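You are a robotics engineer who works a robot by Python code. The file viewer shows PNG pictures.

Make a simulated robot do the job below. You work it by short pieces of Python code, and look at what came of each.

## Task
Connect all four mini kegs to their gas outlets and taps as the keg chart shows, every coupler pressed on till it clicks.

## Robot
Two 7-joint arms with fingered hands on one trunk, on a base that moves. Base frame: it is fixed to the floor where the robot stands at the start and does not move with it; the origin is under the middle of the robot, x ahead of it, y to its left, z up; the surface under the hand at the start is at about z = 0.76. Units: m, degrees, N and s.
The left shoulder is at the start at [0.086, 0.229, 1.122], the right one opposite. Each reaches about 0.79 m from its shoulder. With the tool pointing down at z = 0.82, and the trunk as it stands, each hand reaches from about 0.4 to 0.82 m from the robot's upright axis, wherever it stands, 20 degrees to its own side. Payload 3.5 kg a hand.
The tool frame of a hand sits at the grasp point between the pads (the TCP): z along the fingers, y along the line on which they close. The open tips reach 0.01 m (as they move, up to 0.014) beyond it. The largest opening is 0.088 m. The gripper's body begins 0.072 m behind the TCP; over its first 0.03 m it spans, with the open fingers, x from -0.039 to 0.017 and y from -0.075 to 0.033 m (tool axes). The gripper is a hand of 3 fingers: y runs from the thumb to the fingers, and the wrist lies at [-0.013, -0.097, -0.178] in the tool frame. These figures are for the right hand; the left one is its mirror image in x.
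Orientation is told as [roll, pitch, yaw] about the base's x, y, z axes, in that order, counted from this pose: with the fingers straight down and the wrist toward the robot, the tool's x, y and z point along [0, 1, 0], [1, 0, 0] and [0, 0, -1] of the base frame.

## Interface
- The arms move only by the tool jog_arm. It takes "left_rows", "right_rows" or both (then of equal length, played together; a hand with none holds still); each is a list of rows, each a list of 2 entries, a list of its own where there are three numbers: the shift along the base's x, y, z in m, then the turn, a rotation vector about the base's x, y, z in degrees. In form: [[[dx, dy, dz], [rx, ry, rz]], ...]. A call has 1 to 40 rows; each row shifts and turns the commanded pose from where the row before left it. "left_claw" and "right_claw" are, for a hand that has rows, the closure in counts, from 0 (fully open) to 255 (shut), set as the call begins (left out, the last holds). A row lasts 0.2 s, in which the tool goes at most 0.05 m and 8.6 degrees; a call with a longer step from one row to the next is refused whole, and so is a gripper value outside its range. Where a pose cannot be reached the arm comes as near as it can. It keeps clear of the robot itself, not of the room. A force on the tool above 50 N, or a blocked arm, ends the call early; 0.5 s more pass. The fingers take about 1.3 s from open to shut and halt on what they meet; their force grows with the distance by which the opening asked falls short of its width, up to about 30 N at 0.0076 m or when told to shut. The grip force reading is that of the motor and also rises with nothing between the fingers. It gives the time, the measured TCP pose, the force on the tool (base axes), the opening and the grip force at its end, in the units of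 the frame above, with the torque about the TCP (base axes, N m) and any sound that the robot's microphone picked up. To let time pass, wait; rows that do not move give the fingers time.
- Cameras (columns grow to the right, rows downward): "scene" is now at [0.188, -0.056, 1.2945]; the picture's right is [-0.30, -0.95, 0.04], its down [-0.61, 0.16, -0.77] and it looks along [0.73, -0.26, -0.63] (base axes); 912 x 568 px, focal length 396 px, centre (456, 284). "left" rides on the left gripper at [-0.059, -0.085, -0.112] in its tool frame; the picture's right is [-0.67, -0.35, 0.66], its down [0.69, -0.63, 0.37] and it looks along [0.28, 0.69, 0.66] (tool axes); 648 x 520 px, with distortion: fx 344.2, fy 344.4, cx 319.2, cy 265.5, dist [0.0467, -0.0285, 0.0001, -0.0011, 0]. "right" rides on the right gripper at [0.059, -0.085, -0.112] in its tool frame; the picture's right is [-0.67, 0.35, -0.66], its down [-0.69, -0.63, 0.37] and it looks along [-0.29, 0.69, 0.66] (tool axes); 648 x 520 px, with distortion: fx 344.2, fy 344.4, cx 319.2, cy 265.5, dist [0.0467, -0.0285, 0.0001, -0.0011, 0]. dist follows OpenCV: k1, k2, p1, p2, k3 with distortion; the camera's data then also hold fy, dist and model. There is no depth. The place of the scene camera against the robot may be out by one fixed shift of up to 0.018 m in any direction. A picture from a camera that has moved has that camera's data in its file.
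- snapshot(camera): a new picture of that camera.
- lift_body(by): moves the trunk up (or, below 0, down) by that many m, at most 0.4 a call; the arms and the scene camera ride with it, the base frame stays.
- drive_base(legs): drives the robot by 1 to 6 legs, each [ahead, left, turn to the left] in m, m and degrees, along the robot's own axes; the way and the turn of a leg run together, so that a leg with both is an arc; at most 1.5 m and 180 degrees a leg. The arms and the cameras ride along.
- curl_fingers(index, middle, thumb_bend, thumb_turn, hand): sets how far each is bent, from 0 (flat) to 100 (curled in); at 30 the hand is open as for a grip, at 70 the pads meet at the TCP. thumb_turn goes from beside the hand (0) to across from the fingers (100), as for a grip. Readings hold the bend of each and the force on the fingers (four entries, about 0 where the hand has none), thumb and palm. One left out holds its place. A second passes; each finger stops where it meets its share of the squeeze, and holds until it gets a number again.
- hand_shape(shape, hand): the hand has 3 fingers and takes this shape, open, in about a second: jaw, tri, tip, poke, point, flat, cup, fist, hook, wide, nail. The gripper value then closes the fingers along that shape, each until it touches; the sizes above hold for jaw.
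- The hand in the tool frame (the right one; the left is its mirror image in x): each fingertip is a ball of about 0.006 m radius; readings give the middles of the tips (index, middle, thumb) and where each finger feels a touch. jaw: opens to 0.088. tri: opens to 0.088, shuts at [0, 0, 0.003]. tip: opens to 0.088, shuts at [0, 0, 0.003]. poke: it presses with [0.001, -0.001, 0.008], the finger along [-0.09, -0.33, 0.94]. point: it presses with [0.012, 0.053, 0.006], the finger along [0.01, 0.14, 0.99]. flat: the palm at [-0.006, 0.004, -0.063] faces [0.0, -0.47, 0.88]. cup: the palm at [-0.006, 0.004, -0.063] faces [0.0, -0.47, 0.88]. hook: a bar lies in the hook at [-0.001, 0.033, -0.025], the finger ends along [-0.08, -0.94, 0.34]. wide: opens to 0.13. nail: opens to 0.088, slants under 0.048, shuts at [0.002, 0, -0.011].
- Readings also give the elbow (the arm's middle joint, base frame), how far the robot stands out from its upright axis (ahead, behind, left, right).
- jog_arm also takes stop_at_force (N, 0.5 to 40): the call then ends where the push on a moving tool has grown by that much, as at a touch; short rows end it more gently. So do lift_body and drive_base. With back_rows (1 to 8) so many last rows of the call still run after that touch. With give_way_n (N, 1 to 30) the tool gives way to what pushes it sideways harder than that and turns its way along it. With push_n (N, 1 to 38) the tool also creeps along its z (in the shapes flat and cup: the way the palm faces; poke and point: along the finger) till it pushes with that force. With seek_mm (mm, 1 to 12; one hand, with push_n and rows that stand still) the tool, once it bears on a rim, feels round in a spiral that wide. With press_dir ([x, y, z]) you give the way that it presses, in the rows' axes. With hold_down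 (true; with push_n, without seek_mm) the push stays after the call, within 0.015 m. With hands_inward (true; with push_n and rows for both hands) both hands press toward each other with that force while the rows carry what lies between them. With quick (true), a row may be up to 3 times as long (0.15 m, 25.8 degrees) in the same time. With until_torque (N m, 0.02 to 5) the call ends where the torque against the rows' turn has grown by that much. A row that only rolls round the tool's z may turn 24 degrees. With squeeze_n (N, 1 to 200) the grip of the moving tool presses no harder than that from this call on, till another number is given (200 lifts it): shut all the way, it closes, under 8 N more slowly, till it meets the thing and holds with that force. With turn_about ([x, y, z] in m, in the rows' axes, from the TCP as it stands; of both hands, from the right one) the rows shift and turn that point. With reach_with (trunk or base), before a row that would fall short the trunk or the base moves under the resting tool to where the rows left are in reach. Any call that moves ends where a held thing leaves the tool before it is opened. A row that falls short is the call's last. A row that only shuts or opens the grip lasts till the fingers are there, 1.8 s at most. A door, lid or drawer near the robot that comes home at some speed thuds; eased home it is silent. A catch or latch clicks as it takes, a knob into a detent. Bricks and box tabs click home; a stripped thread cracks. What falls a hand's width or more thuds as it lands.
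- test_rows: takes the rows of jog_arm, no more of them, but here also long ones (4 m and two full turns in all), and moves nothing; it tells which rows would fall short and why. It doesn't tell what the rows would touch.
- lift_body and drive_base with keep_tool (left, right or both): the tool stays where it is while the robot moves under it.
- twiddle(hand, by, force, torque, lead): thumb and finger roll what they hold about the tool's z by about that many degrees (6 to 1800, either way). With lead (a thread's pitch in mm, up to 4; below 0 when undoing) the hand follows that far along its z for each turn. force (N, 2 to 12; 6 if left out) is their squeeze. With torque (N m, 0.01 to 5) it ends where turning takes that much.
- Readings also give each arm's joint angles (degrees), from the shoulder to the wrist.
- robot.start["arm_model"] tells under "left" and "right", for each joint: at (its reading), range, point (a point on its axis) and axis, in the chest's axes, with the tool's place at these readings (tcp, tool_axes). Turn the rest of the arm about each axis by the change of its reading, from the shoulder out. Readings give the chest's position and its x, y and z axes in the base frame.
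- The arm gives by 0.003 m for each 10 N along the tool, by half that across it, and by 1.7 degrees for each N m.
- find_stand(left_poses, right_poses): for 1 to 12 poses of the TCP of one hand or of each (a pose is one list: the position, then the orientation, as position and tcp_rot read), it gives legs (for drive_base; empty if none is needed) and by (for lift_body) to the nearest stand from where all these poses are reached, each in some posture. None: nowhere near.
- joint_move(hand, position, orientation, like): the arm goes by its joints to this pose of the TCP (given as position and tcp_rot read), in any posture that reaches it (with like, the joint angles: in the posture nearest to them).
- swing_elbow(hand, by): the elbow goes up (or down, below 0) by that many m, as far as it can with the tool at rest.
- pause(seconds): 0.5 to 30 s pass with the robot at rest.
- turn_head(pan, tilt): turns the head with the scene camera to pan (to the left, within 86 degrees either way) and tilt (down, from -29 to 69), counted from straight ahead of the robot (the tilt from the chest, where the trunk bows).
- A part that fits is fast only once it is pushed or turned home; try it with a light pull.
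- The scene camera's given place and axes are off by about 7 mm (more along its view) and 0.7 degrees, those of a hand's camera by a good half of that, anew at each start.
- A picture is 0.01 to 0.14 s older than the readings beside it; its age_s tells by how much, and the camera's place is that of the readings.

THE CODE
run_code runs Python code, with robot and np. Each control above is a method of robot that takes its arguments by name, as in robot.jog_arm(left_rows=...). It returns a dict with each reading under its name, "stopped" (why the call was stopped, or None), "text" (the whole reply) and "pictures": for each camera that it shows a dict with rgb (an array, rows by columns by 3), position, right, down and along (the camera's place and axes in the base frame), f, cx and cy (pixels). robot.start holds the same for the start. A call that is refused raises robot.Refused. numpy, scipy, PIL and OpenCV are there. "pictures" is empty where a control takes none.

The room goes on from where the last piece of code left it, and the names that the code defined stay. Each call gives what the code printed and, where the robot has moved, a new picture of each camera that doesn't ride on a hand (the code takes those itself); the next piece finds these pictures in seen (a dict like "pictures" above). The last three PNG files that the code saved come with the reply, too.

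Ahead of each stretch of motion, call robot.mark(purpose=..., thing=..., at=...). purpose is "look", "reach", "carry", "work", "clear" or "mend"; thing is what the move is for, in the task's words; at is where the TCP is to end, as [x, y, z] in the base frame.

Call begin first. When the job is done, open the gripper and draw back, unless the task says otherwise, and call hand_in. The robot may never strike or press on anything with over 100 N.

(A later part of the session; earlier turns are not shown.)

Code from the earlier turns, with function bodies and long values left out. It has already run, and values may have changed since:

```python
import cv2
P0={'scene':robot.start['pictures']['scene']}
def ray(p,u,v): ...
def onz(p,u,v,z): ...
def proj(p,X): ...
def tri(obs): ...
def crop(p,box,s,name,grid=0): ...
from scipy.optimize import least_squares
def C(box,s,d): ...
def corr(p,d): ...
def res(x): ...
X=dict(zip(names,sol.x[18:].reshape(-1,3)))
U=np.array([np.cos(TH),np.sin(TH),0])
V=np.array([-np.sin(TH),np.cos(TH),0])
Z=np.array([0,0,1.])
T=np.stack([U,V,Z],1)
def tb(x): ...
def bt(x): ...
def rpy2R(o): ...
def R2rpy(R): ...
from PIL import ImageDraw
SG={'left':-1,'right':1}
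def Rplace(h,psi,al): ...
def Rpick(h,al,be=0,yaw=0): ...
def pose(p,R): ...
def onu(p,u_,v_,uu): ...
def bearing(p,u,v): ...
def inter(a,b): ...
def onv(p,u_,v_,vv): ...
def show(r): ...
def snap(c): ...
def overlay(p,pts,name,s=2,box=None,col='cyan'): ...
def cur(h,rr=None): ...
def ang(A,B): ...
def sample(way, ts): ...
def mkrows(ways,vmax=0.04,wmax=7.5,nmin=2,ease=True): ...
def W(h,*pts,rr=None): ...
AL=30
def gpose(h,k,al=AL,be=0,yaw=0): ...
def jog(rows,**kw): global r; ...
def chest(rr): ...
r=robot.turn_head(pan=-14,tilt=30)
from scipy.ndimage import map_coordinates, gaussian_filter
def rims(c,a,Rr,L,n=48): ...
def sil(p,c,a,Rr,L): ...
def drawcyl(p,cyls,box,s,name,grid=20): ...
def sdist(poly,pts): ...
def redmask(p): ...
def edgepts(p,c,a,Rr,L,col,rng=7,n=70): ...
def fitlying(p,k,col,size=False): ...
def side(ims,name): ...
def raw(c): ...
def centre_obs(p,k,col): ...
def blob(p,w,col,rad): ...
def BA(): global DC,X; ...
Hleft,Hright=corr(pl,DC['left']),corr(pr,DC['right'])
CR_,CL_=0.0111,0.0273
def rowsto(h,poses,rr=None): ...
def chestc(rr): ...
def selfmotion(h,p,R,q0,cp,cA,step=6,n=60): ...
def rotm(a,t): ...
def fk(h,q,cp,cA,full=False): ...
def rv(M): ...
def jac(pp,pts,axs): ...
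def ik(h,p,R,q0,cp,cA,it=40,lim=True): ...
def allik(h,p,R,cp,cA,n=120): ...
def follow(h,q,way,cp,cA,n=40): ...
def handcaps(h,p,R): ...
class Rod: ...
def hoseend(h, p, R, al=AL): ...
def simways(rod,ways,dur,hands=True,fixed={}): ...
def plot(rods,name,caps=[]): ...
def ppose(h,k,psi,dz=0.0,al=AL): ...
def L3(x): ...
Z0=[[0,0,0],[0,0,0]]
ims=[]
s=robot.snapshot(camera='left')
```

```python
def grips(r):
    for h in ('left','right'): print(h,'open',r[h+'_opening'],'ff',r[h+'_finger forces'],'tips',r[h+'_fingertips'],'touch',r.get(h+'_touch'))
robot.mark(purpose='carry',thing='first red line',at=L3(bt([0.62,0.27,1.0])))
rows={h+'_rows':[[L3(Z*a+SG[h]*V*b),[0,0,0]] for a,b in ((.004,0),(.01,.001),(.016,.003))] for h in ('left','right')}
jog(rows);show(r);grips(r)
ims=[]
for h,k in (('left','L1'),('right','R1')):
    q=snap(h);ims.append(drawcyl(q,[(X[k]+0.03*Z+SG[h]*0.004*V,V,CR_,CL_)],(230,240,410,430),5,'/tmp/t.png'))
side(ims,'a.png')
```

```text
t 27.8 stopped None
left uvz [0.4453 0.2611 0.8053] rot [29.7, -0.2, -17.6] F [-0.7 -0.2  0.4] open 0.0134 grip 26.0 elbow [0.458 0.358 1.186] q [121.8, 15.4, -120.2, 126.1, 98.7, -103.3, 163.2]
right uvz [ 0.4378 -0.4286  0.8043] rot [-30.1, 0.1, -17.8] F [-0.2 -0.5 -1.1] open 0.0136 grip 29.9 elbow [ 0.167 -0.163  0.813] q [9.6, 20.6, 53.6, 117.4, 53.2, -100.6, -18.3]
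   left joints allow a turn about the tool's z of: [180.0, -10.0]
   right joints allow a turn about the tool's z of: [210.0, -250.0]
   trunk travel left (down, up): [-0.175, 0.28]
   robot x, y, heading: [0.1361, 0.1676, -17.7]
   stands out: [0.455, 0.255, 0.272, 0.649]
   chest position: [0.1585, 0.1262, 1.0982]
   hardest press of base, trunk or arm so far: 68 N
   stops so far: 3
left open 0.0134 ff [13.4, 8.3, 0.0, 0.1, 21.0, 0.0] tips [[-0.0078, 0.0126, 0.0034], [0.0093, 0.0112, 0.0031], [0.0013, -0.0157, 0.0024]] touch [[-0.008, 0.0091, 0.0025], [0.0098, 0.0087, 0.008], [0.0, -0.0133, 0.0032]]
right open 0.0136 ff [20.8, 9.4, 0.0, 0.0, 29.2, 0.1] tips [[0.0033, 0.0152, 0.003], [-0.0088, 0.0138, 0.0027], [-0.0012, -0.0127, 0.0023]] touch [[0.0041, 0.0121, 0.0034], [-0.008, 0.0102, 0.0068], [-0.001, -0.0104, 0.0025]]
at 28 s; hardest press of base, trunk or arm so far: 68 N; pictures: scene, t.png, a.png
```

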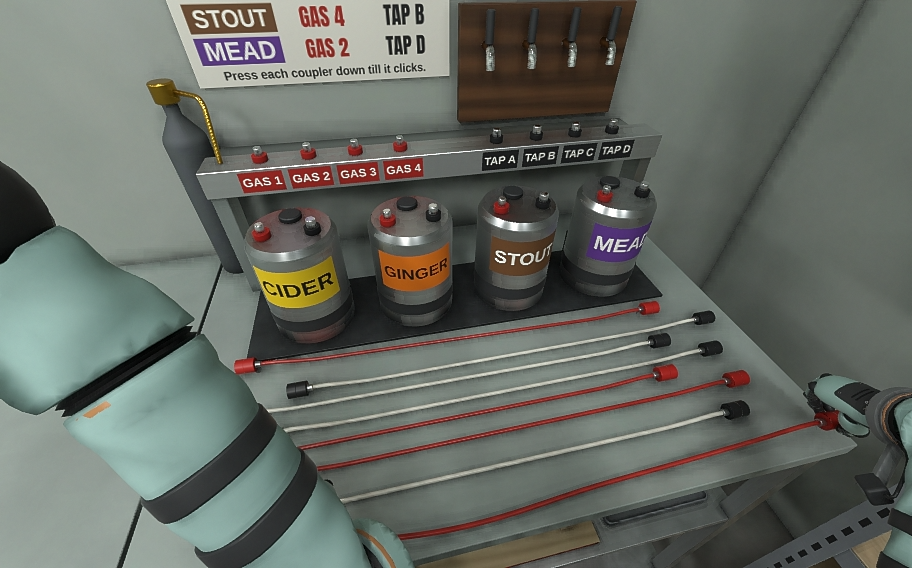

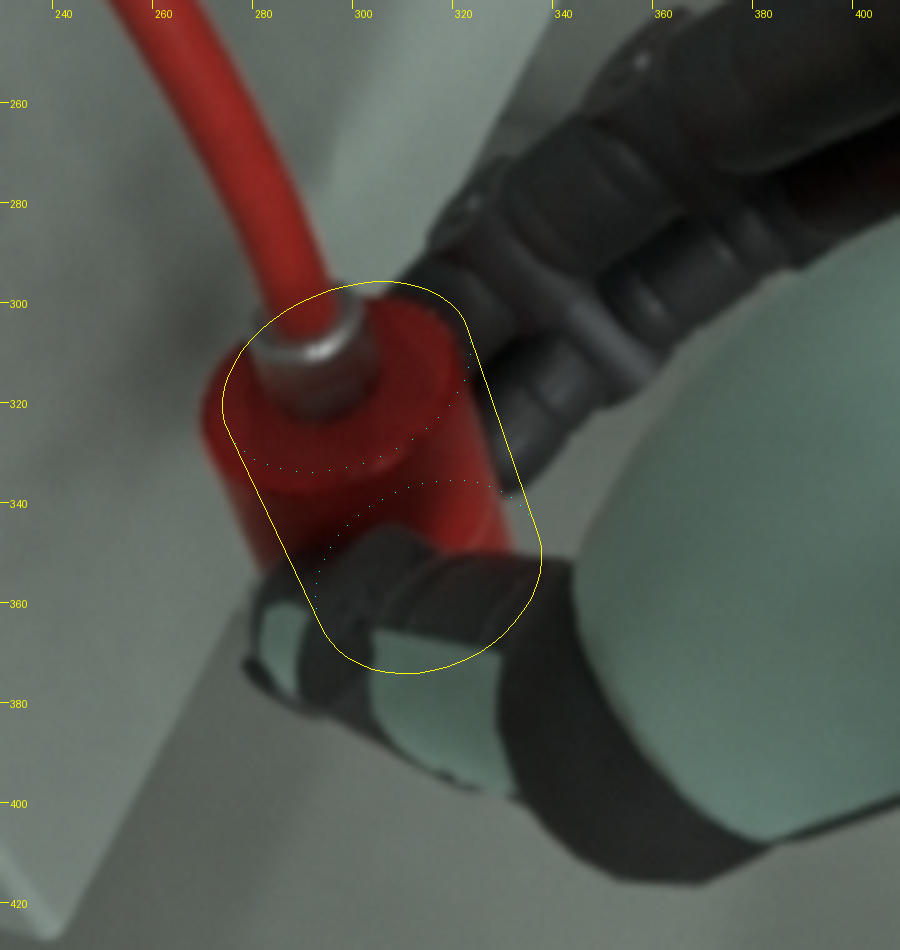

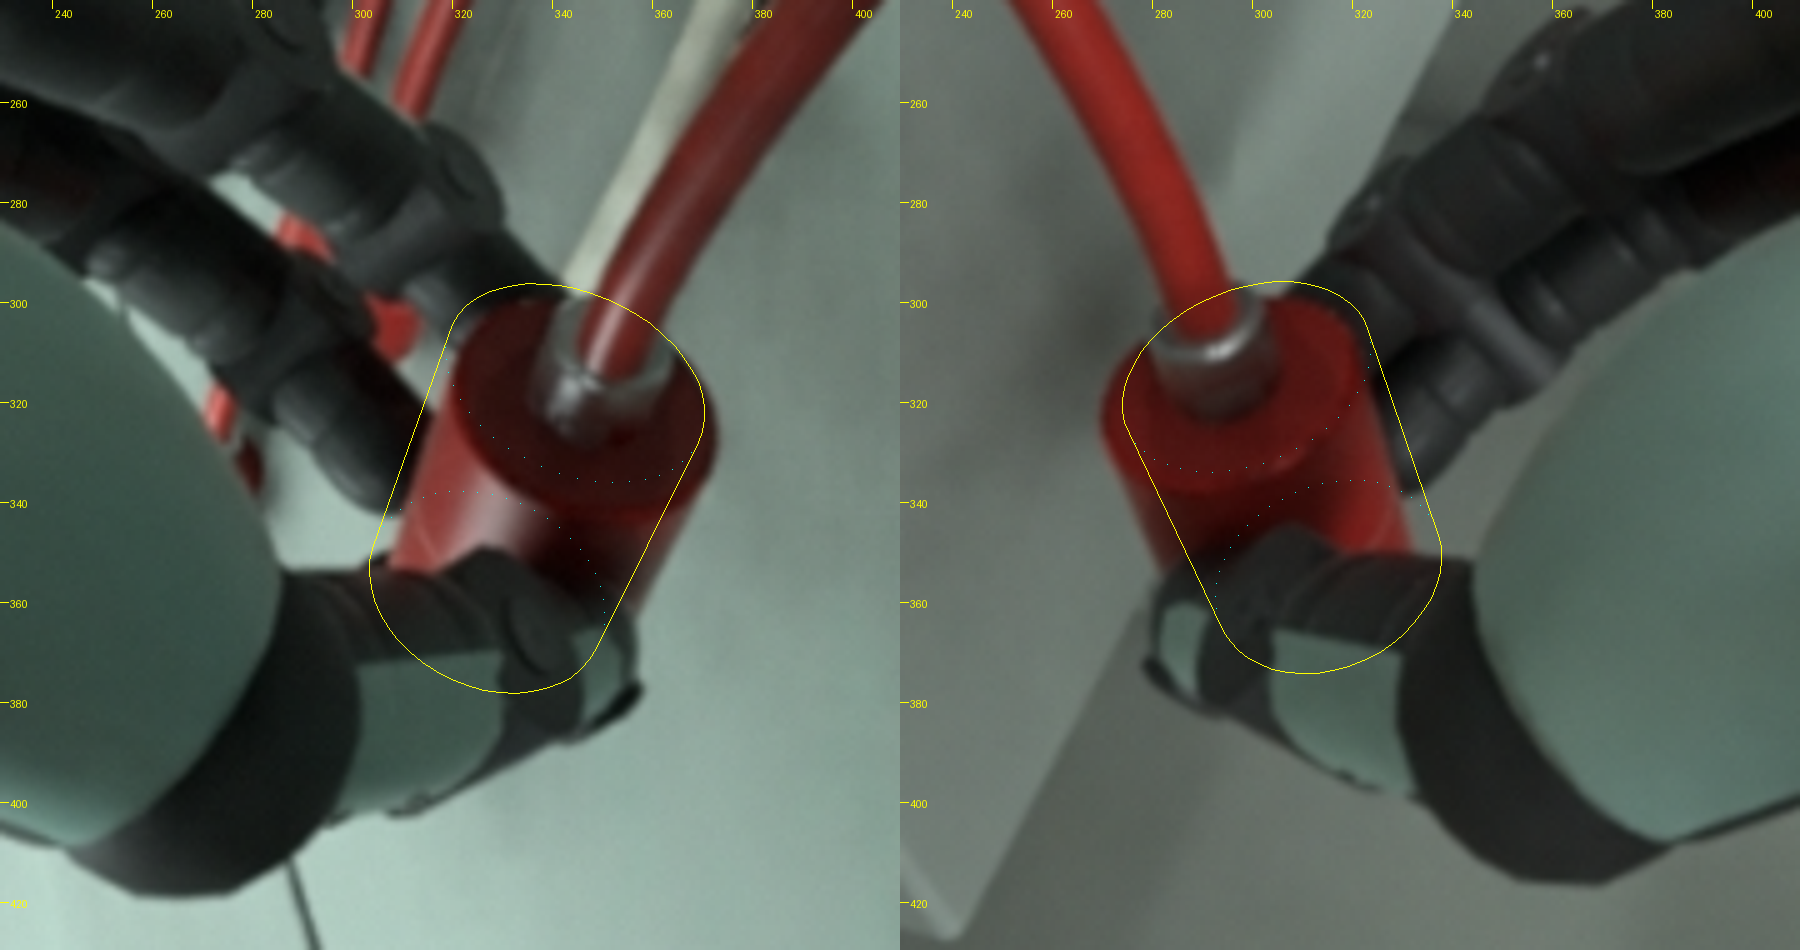

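```python
def rackgap(pts):
    # smallest gap from elbow/forearm/wrist to the rack (u<0.36, v<-0.503)
    P=pts@T;fa=P[5]-P[4];fa/=np.linalg.norm(fa);out=[]
    for p_,rad in ((P[2],.07),(P[3],.11),(P[4],.08),((P[4]+P[5])/2,.07),(P[5],.07),(P[6],.06)):
        out.append(np.hypot(max(p_[0]-0.362,0),max(p_[1]+0.503,0))-rad)
    return min(out)
def check(ways,rr=None,test=True,ch=None):
    rr=rr or r;cp,cA=ch or chestc(rr);res={}
    for h,w in ways.items():
        o=follow(h,rr[h+'_joint angles'],w,cp,cA);Q=np.array([x[0] for x in o]);res[h]=o
        print(h,'end q',np.round(Q[-1]),'err',round(max(x[1] for x in o),3),'elbow',np.round(tb(o[-1][2][3]),2),'min|q6|',np.round(abs(Q[:,5]).min()),'minz elbow',np.round(min(x[2][3][2] for x in o),2),('rack gap %.3f'%min(rackgap(x[2]) for x in o)) if h=='right' else '')
    if test: print(robot.test_rows(**mkrows(ways))['text'].split('\nleft fingertips')[0].split('\nright fingertips')[0])
    return res
ways={h:W(h,(0.22,cur(h)[0]+0.05*Z+SG[h]*0.018*V+0.025*U,cur(h)[1]),(1,bt([0.63,vv,1.02]),Rplace(h,50,AL))) for h,vv in (('left',0.27),('right',-0.23))}
_=check(ways);print(len(mkrows(ways)['left_rows']))
```

```text
left end q [ 65.  58. -45. 133.  50. -98. 172.] err 0.0 elbow [0.39 0.6  1.04] min|q6| 95.0 minz elbow 1.04 
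right end q [  49.   17.   52.  116.   78. -129.   85.] err 0.0 elbow [ 0.37 -0.14  0.87] min|q6| 101.0 minz elbow 0.8 rack gap 0.071
left hand would fall short: row 13 (row 13: joint 7 at its end (1 is at the shoulder); short by 0.01 m and 5.0 degrees; another posture of the arm reaches the last pose; with reach_with the robot looks for a place from which the rows are in reach)
22
at 28 s; hardest press of base, trunk or arm so far: 68 N; pictures: scene
```

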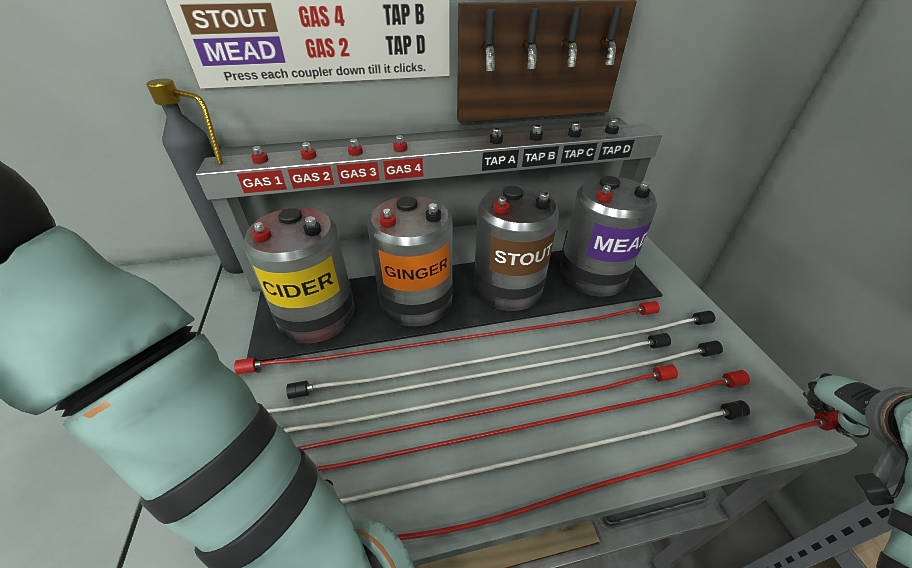

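```python
for tgt,psi,first in (([0.64,0.27,1.0],60,[0.05,-0.018,0.05]),([0.65,0.27,1.02],55,[0.06,-0.018,0.06]),([0.66,0.27,1.02],60,[0.07,-0.018,0.07]),([0.66,0.25,1.02],50,[0.08,-0.02,0.08])):
    ways={'left':W('left',(0.25,cur('left')[0]+bt(first),cur('left')[1]),(1,bt(tgt),Rplace('left',psi,AL))),
          'right':W('right',(0.25,cur('right')[0]+bt(np.array(first)*[1,-1,1]),cur('right')[1]),(1,bt([tgt[0],-0.23,tgt[2]]),Rplace('right',50,AL)))}
    print(tgt,psi);_=check(ways)
```

```text
[0.64, 0.27, 1.0] 60
left end q [ 79.  71. -68. 129.  39. -67. 172.] err 0.0 elbow [0.38 0.63 1.11] min|q6| 67.0 minz elbow 1.11 
right end q [  58.    8.   62.  114.   70. -132.   73.] err 0.0 elbow [ 0.4  -0.09  0.89] min|q6| 101.0 minz elbow 0.8 rack gap 0.071
every row is in reach
[0.65, 0.27, 1.02] 55
left end q [ 77.  67. -60. 128.  46. -78. 172.] err 0.0 elbow [0.39 0.62 1.1 ] min|q6| 74.0 minz elbow 1.1 
right end q [  63.    8.   63.  113.   67. -135.   73.] err 0.0 elbow [ 0.42 -0.08  0.91] min|q6| 101.0 minz elbow 0.8 rack gap 0.071
every row is in reach
[0.66, 0.27, 1.02] 60
left end q [ 89.  72. -75. 125.  41. -62. 172.] err 0.0 elbow [0.38 0.62 1.15] min|q6| 61.0 minz elbow 1.15 
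right end q [  66.    8.   65.  111.   64. -133.   69.] err 0.0 elbow [ 0.42 -0.07  0.92] min|q6| 101.0 minz elbow 0.8 rack gap 0.071
every row is in reach
[0.66, 0.25, 1.02] 50
left end q [ 71.  55. -51. 125.  48. -94. 172.] err 0.0 elbow [0.41 0.58 1.05] min|q6| 79.0 minz elbow 1.05 
right end q [  68.    7.   67.  111.   62. -134.   68.] err 0.0 elbow [ 0.43 -0.07  0.93] min|q6| 101.0 minz elbow 0.8 rack gap 0.071
every row is in reach
at 28 s; hardest press of base, trunk or arm so far: 68 N; pictures: scene
```

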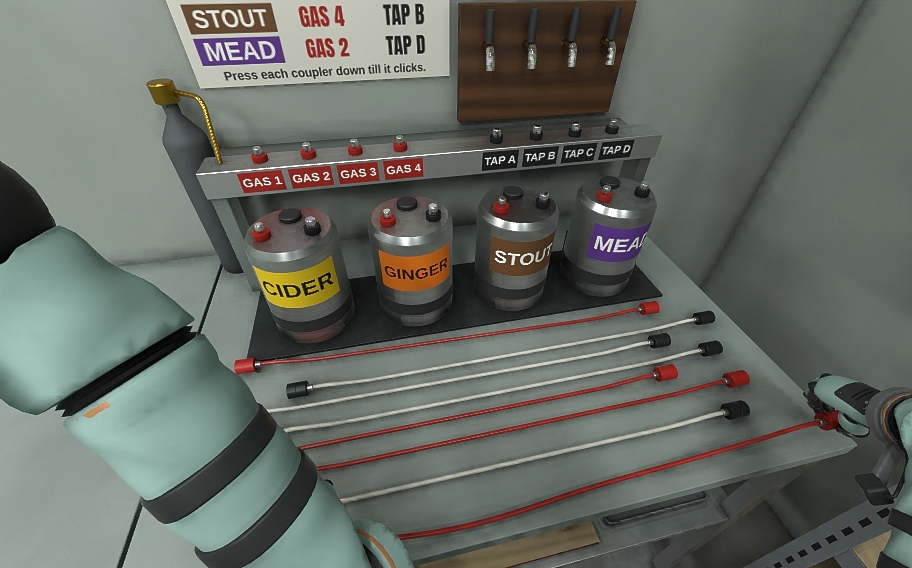

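```python
ways={}
for h,vv in (('left',0.25),('right',-0.23)):
    m=np.array([1,-SG[h],1])
    ways[h]=W(h,(0.13,cur(h)[0]+bt(m*[0.012,-0.007,0.045]),cur(h)[1]),(0.33,cur(h)[0]+bt(m*[0.085,-0.02,0.09]),cur(h)[1]),(1,bt([0.66,vv,1.02]),Rplace(h,50,AL)))
_=check(ways)
rows=mkrows(ways)
if 'every row' in robot.test_rows(**rows)['text']:
    jog(rows);show(r);grips(r)
    for h in ('left','right'):
        q=snap(h);globals()['H'+h]=q;overlay(q,[X[k] for k in X],h+'.png')
```

```text
left end q [ 71.  55. -51. 125.  48. -94. 172.] err 0.0 elbow [0.41 0.58 1.05] min|q6| 79.0 minz elbow 1.05 
right end q [  65.    8.   64.  111.   64. -133.   70.] err 0.0 elbow [ 0.42 -0.08  0.92] min|q6| 101.0 minz elbow 0.8 rack gap 0.071
every row is in reach
t 33.8 stopped None
left uvz [0.6597 0.2493 1.0215] rot [-59.7, -0.4, 22.3] F [-0.5  0.3 -0.5] open 0.0116 grip 30.0 elbow [0.41  0.613 1.033] q [71.3, 54.1, -50.0, 125.2, 48.9, -95.2, 171.5]
right uvz [ 0.6608 -0.231   1.0199] rot [60.1, -0.1, -57.8] F [-0.4 -0.8 -0.1] open 0.0131 grip 30.0 elbow [ 0.411 -0.061  0.915] q [62.4, 9.8, 61.1, 110.6, 66.1, -131.2, 72.2]
   left joints allow a turn about the tool's z of: [90.0, -40.0]
   right joints allow a turn about the tool's z of: [130.0, -130.0]
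   trunk travel left (down, up): [-0.175, 0.28]
   robot x, y, heading: [0.1361, 0.1676, -17.7]
   stands out: [0.607, 0.255, 0.448, 0.546]
   chest position: [0.1624, 0.1258, 1.0983]
   hardest press of base, trunk or arm so far: 68 N
   stops so far: 3
left open 0.0116 ff [17.8, 8.9, 0.0, 0.0, 25.7, 0.0] tips [[-0.0052, 0.0121, 0.0031], [0.008, 0.0094, 0.0029], [-0.0017, -0.0151, 0.0021]] touch [[-0.0054, 0.0091, 0.0032], [0.004, 0.0073, 0.0089], [-0.0021, -0.0122, 0.003]]
right open 0.0131 ff [20.5, 7.0, 0.0, 0.0, 27.9, 0.0] tips [[0.0062, 0.0141, 0.002], [-0.0086, 0.013, 0.0028], [0.0007, -0.0136, 0.0018]] touch [[0.0055, 0.012, 0.0032], [-0.0076, 0.0098, 0.0057], [0.0015, -0.0107, 0.0039]]
at 35 s; hardest press of base, trunk or arm so far: 68 N; pictures: scene, left.png, right.png
```

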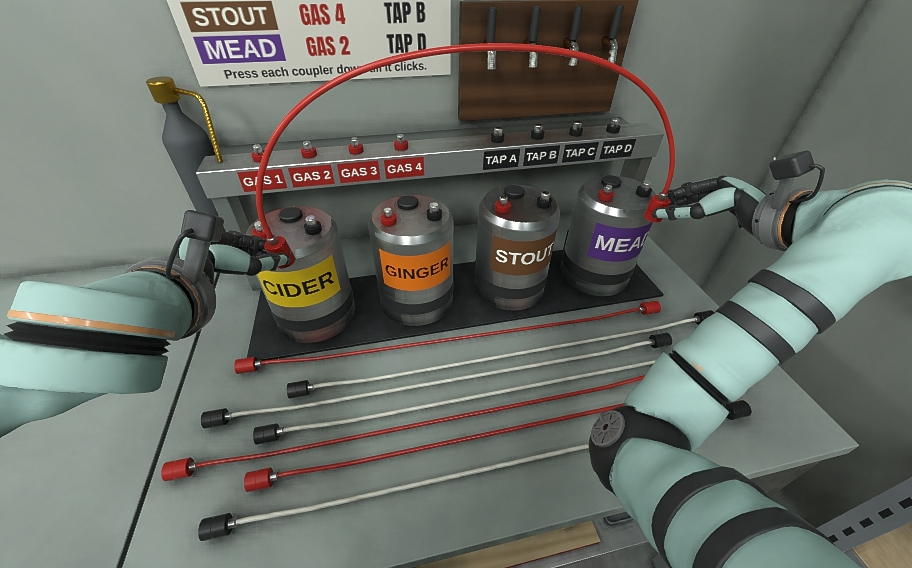

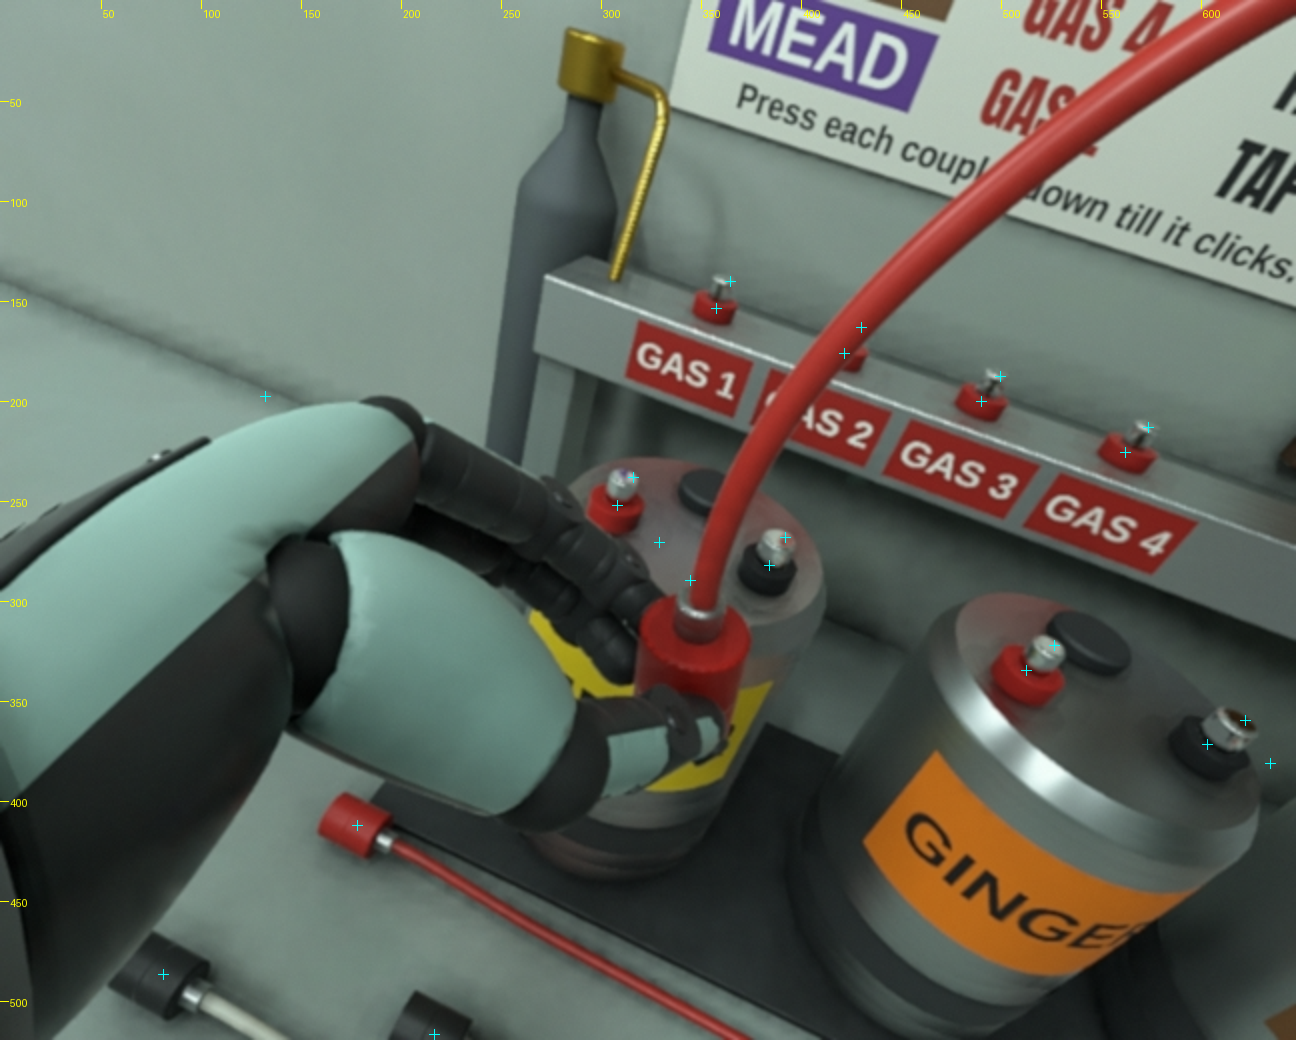

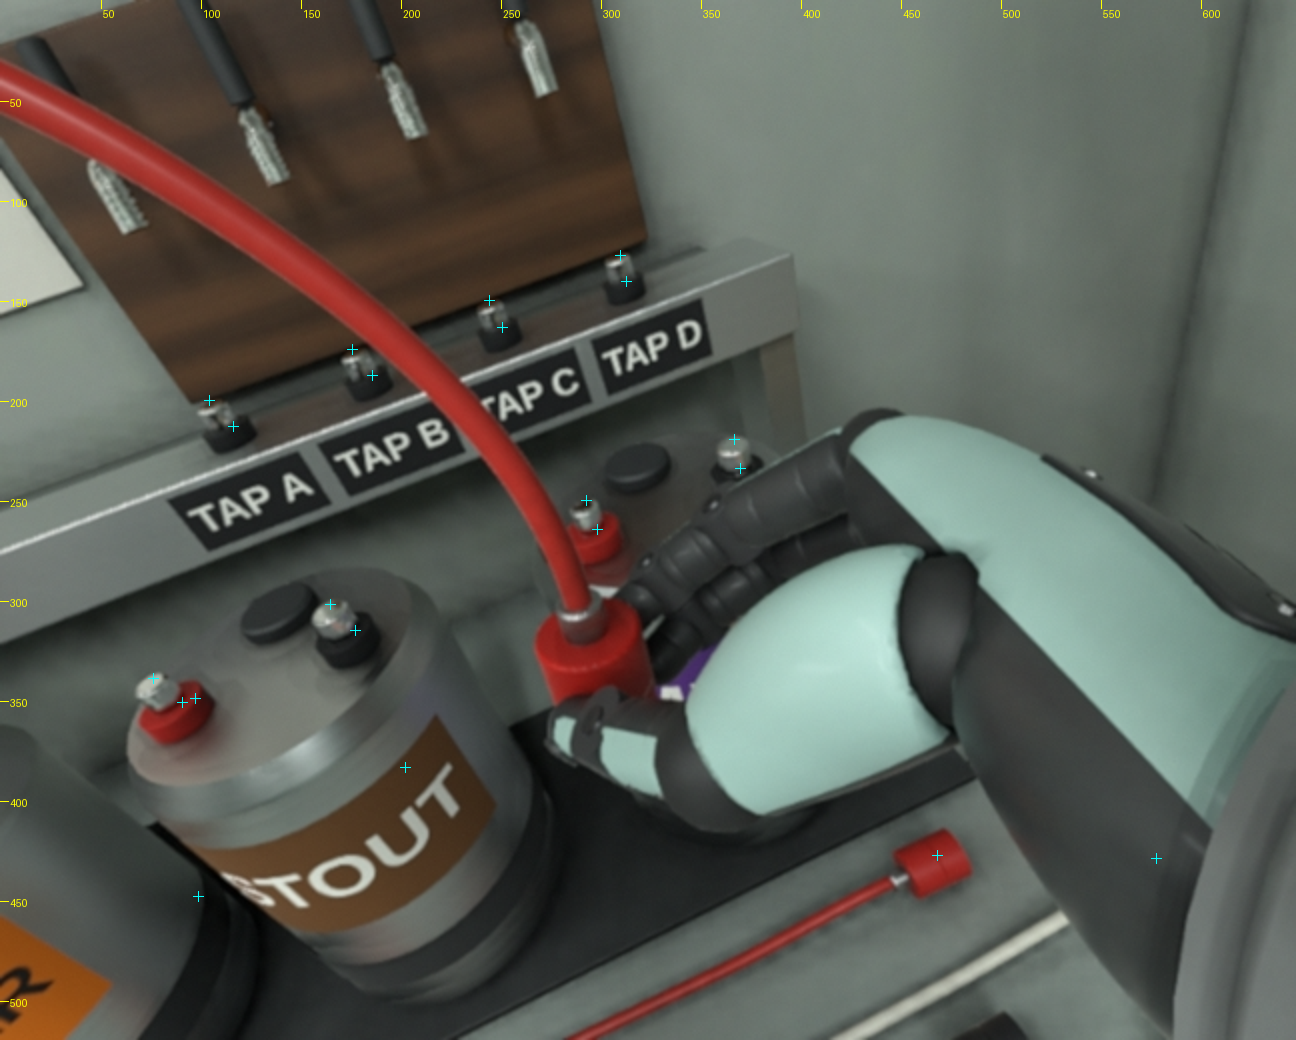

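```python
def nominal(h,al=AL):
    al=np.radians(al);up=np.array([SG[h]*np.cos(al),0,-np.sin(al)]);return -0.003*up+0.0025*np.array([SG[h]*np.sin(al),0,np.cos(al)]),up
INH={h:nominal(h) for h in ('left','right')}
def world(h,rr=None):
    p,R=cur(h,rr);c,a=INH[h];return p+R@c,R@a
Qs=snap('scene')
ims=[drawcyl(globals()['H'+h],[(*world(h),CR_,CL_)],bx,8,'/tmp/t.png',10) for h,bx in (('left',(290,270,400,390)),('right',(240,270,350,390)))]
side(ims,'a.png')
ims=[drawcyl(Qs,[(*world(h),CR_,CL_)],bx,10,'/tmp/t.png',10) for h,bx in (('left',(235,200,315,285)),('right',(625,160,705,245)))]
side(ims,'b.png');print(r['left_moment'],r['right_moment'])
```

```text
[-0.02, -0.05, 0.0] [-0.04, 0.0, -0.01]
at 35 s; hardest press of base, trunk or arm so far: 68 N; pictures: a.png, t.png, b.png
```

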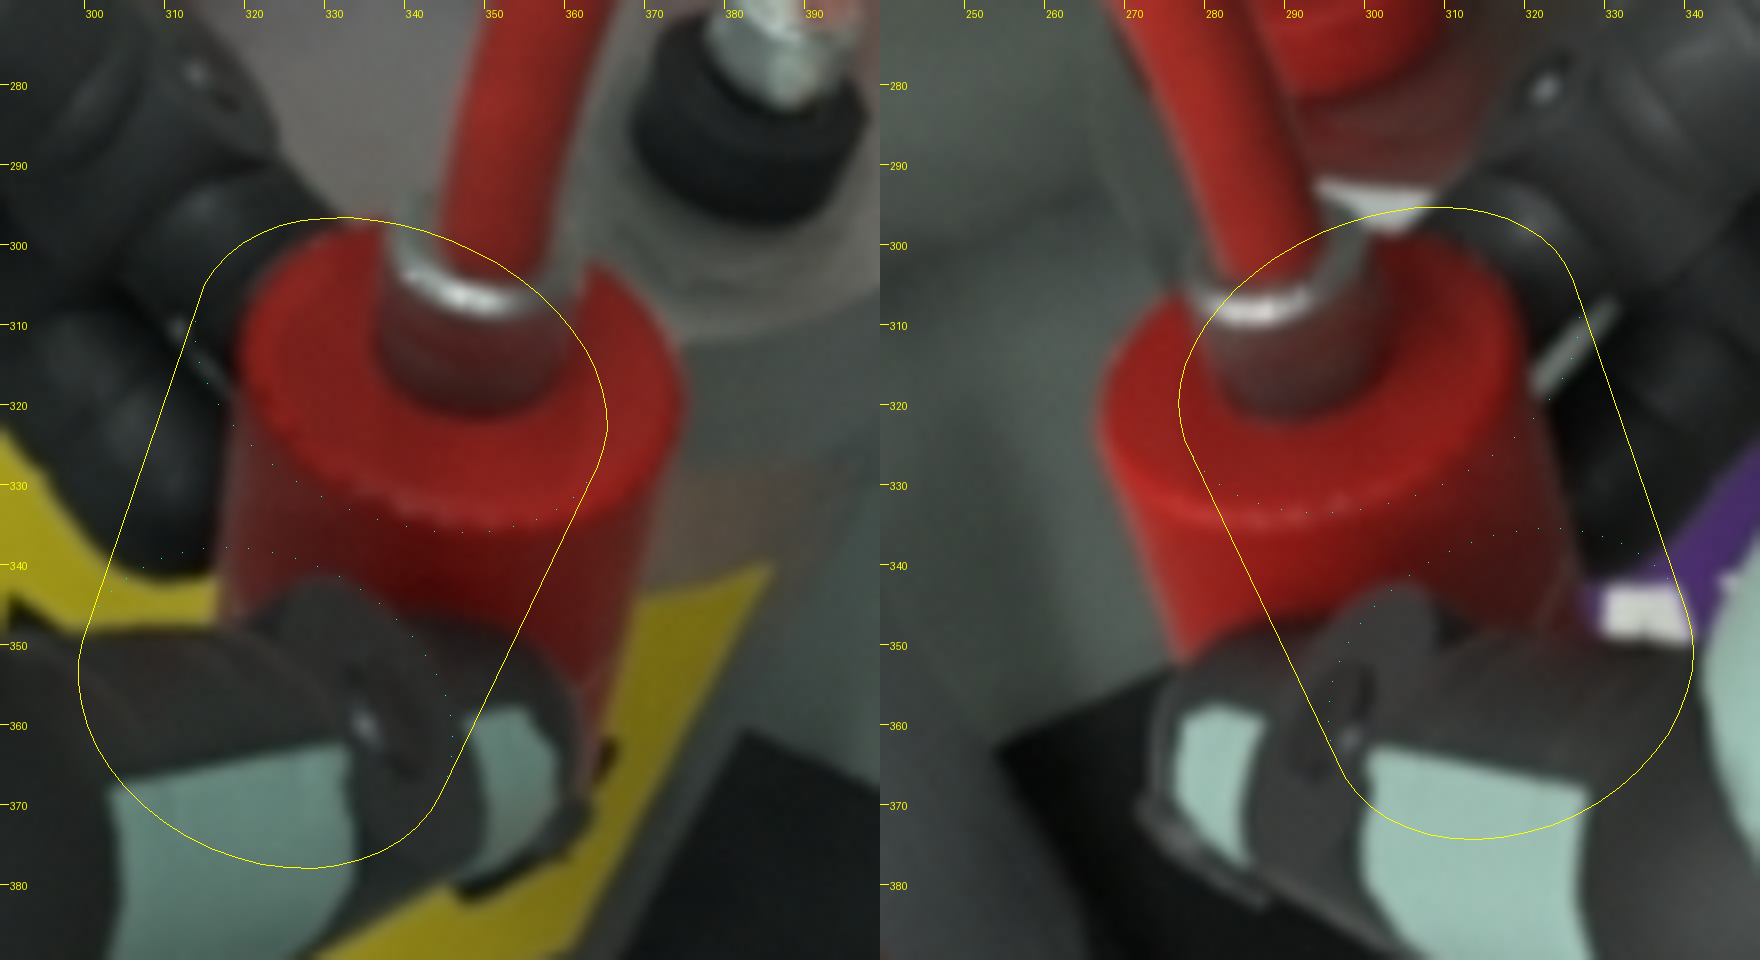

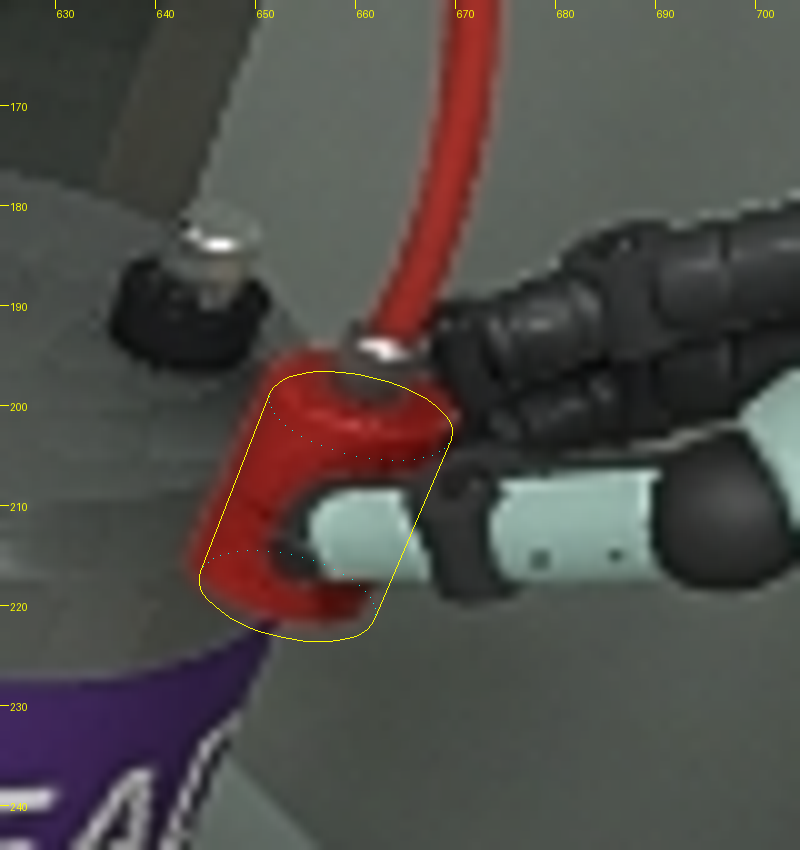

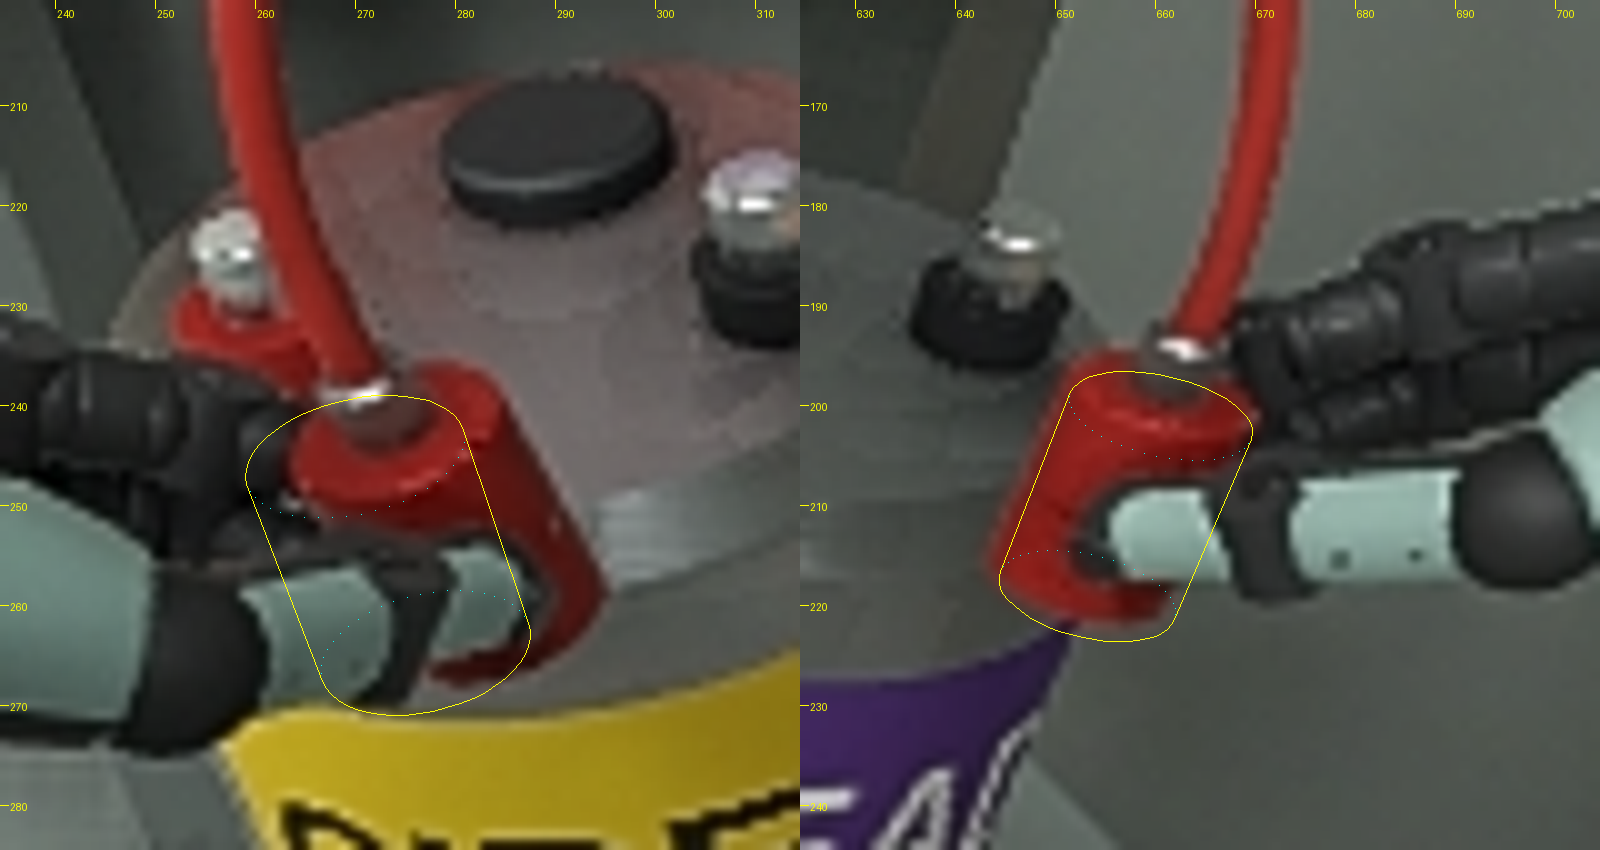

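```python
def px(box,s,pts,ox=0): return np.array([(box[0]+(x-ox)/s-.5,box[1]+y/s-.5) for x,y in pts])
def fithand(h,Hq,rim,silp,Sq=None,srim=None,ssil=None,freeR=False,rr=None):
    rr=rr or r;p,R=cur(h,rr);c0,a0=INH[h];e1=np.cross(a0,[0,1,0]);e1/=np.linalg.norm(e1);e2=np.cross(a0,e1)
    touch=[np.array(t) for t in rr.get(h+'_touch',[]) if isinstance(t,(list,tuple))]
    def mk(x):
        a=a0+np.radians(x[3])*e1+np.radians(x[4])*e2;a/=np.linalg.norm(a);return c0+x[:3]/1000,a,CR_+(x[7]/1000 if freeR else 0)
    def f(x):
        c,a,Rr=mk(x);cw,aw=p+R@c,R@a;o=[]
        if len(rim): o+=list(sdist(proj(Hq,rims(cw,aw,Rr,CL_,90)[0]),rim)/0.5)
        if len(silp): o+=list(sdist(sil(Hq,cw,aw,Rr,CL_),silp)/0.5)
        if Sq is not None:
            if srim is not None: o+=list(sdist(proj(Sq,rims(cw,aw,Rr,CL_,90)[0]),srim+x[5:7])/0.5)
            o+=list(sdist(sil(Sq,cw,aw,Rr,CL_),ssil+x[5:7])/0.4)
        o+=list(x[5:7]/1.5)+[x[7]/1.]+list(x[:3]/8)+list(x[3:5]/20)
        for t in touch: d=t-c;o.append((np.linalg.norm(d-a*(d@a))-Rr+0.0003)/0.001)
        return np.array(o)
    J=lambda x:np.array([(f(x+e*.05)-f(x-e*.05))/.1 for e in np.eye(8)]).T
    s=least_squares(f,np.zeros(8),jac=J,loss='soft_l1');c,a,Rr=mk(s.x);sd=np.sqrt(np.diag(np.linalg.inv(s.jac.T@s.jac)))
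    INH[h]=(c,a);sg=SG[h]
    print(h,'c',np.round(c*1000,1),'alpha %.1f'%np.degrees(np.arctan2(-a[2],sg*a[0])),'side %.1f'%np.degrees(np.arcsin(a[1])),'R %.2f'%(Rr*1000),'shift',np.round(s.x[5:7],1),'rms %.2f'%np.sqrt(np.mean(s.fun**2)),'sd',np.round(sd[:5],1),'touch',np.round(s.fun[len(s.fun)-len(touch):],1),'world axis',np.round(tb(R@a),3))
    return Rr
lr=px((290,270),8,[(240,350),(262,282),(340,226),(600,268),(660,325),(684,400),(645,487),(560,522),(480,527),(380,505),(290,450)]);ls=px((290,270),8,[(232,420),(217,610),(672,440),(640,590),(603,740)])
rr_=px((240,270),8,[(218,420),(245,340),(300,293),(540,237),(600,262),(643,345),(610,430),(520,495),(400,524),(290,505)]);rs=px((240,270),8,[(232,475),(296,650),(655,400),(700,570)])
sl=px((235,200),10,[(420,366),(470,368),(500,395),(550,490),(606,585),(585,640),(530,675),(460,685),(292,460),(310,425)]);slr=px((235,200),10,[(330,497),(400,495),(470,455)])
sr=px((625,160),10,[(310,350),(270,372),(230,465),(188,560),(215,600),(280,619),(345,615),(458,410)]);srr=px((625,160),10,[(320,420),(400,432)])
for fr in (False,True):
    for useS in (False,True):
        INH={h:nominal(h) for h in ('left','right')}
        fithand('left',Hleft,lr,ls,Qs if useS else None,slr,sl,fr);fithand('right',Hright,rr_,rs,Qs if useS else None,srr,sr,fr)
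```

```text
left c [-3.3 -3.4  5.1] alpha 40.1 side 3.0 R 11.10 shift [0. 0.] rms 0.81 sd [0.3 0.6 0.7 0.7 0.9] touch [ 1.5  0.5 -1.7] world axis [-0.074  0.159  0.985]
right c [ 1.4 -3.2  6.3] alpha 34.8 side 3.2 R 11.10 shift [0. 0.] rms 1.57 sd [0.6 1.2 1.4 1.1 1.2] touch [ 4.1  3.7 -3. ] world axis [-0.014 -0.1    0.995]
left c [-3.2 -3.6  5. ] alpha 39.6 side 3.4 R 11.10 shift [-2.3  0.3] rms 0.80 sd [0.3 0.5 0.7 0.6 0.7] touch [ 1.7  0.7 -1.9] world axis [-0.063  0.157  0.986]
right c [ 1.7 -4.1  5.2] alpha 34.1 side 3.5 R 11.10 shift [-1.6  1.6] rms 1.56 sd [0.5 1.  1.1 0.9 1. ] touch [ 5.   4.3 -4. ] world axis [-0.002 -0.095  0.995]
left c [-2.4 -2.4  6.7] alpha 39.2 side 4.0 R 11.40 shift [-0.  0.] rms 0.57 sd [0.4 0.6 0.8 0.8 0.8] touch [ 0.  -0.8 -0.7] world axis [-0.051  0.159  0.986]
right c [-0.8 -0.2 10.7] alpha 33.3 side 4.9 R 11.89 shift [0. 0.] rms 0.60 sd [0.4 0.7 0.9 0.8 0.9] touch [0.1 1.3 0.3] world axis [ 0.026 -0.099  0.995]
left c [-2.4 -2.5  6.6] alpha 39.0 side 4.1 R 11.38 shift [-1.7  0.5] rms 0.64 sd [0.4 0.6 0.8 0.7 0.7] touch [ 0.2 -0.6 -0.8] world axis [-0.047  0.158  0.986]
right c [-0.6 -0.5 10.2] alpha 33.3 side 4.7 R 11.82 shift [-5.3  2.7] rms 1.02 sd [0.4 0.7 0.9 0.8 0.9] touch [ 0.5  1.5 -0.2] world axis [ 0.023 -0.098  0.995]
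at 35 s; hardest press of base, trunk or arm so far: 68 N; pictures: none, as the robot has not moved
```

```python
def mirror(rgb): 
    M=np.float32([[-1,0,2*319.2],[0,1,0]]);return cv2.warpAffine(rgb,M,(648,520),flags=cv2.INTER_LINEAR)
lm=mirror(P0['left']['rgb']);rm=P0['right']['rgb']
def gam(x): return (255*(x/255.)**0.6).astype(np.uint8)
a=crop(gam(lm),(220,190,640,500),3,'/tmp/t.png',20);b=crop(gam(rm),(220,190,640,500),3,'/tmp/t.png',20)
def edge(x):
    g=gaussian_filter(np.log(x.astype(float).mean(2)+15),1.0);return np.hypot(*np.gradient(g)).astype(np.float32)
el,er=edge(lm),edge(rm)
for n,(u,v) in dict(index=(337,262),middle=(351,277),thumbtip=(245,462),thumbj=(272,425),thumb2=(345,400),knuck=(435,215),thbase=(470,295),screw=(312,440),edge=(545,237)).items():
    w=14;res=cv2.matchTemplate(el[v-w-12:v+w+12,u-w-12:u+w+12],er[v-w:v+w,u-w:u+w],cv2.TM_CCOEFF_NORMED);res=cv2.resize(res,None,fx=8,fy=8,interpolation=cv2.INTER_CUBIC);_,mx,_,loc=cv2.minMaxLoc(res)
    print(n,(u,v),'right-left',np.round(12-((np.array(loc)+.5)/8-.5),1),round(mx,2))
d=ImageDraw.Draw(b);d2=ImageDraw.Draw(a)
for t in robot.start['right_fingertips']:
    w=cur('right',robot.start)[0]+cur('right',robot.start)[1]@t
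    for dd in (d,d2):
        x,y=(proj(P0['right'],w)[0]-[220,190]+.5)*3;rad=3*344*0.006/((w-P0['right']['position'])@P0['right']['along']);dd.ellipse([x-rad,y-rad,x+rad,y+rad],outline='yellow')
a.save('a.png');b.save('b.png')
```

```text
index (337, 262) right-left [-2.7  2.9] 0.72
middle (351, 277) right-left [-2.8  2.7] 0.74
thumbtip (245, 462) right-left [-6.4 -1.3] 0.84
thumbj (272, 425) right-left [-6.8  1.4] 0.59
thumb2 (345, 400) right-left [-5.4  8.6] 0.97
knuck (435, 215) right-left [-7.3  5.7] 0.66
thbase (470, 295) right-left [-12.3   8.3] 0.44
screw (312, 440) right-left [-7.9  0.8] 0.72
edge (545, 237) right-left [-11.2  12.3] 0.72
at 35 s; hardest press of base, trunk or arm so far: 68 N; pictures: t.png, a.png, b.png
```

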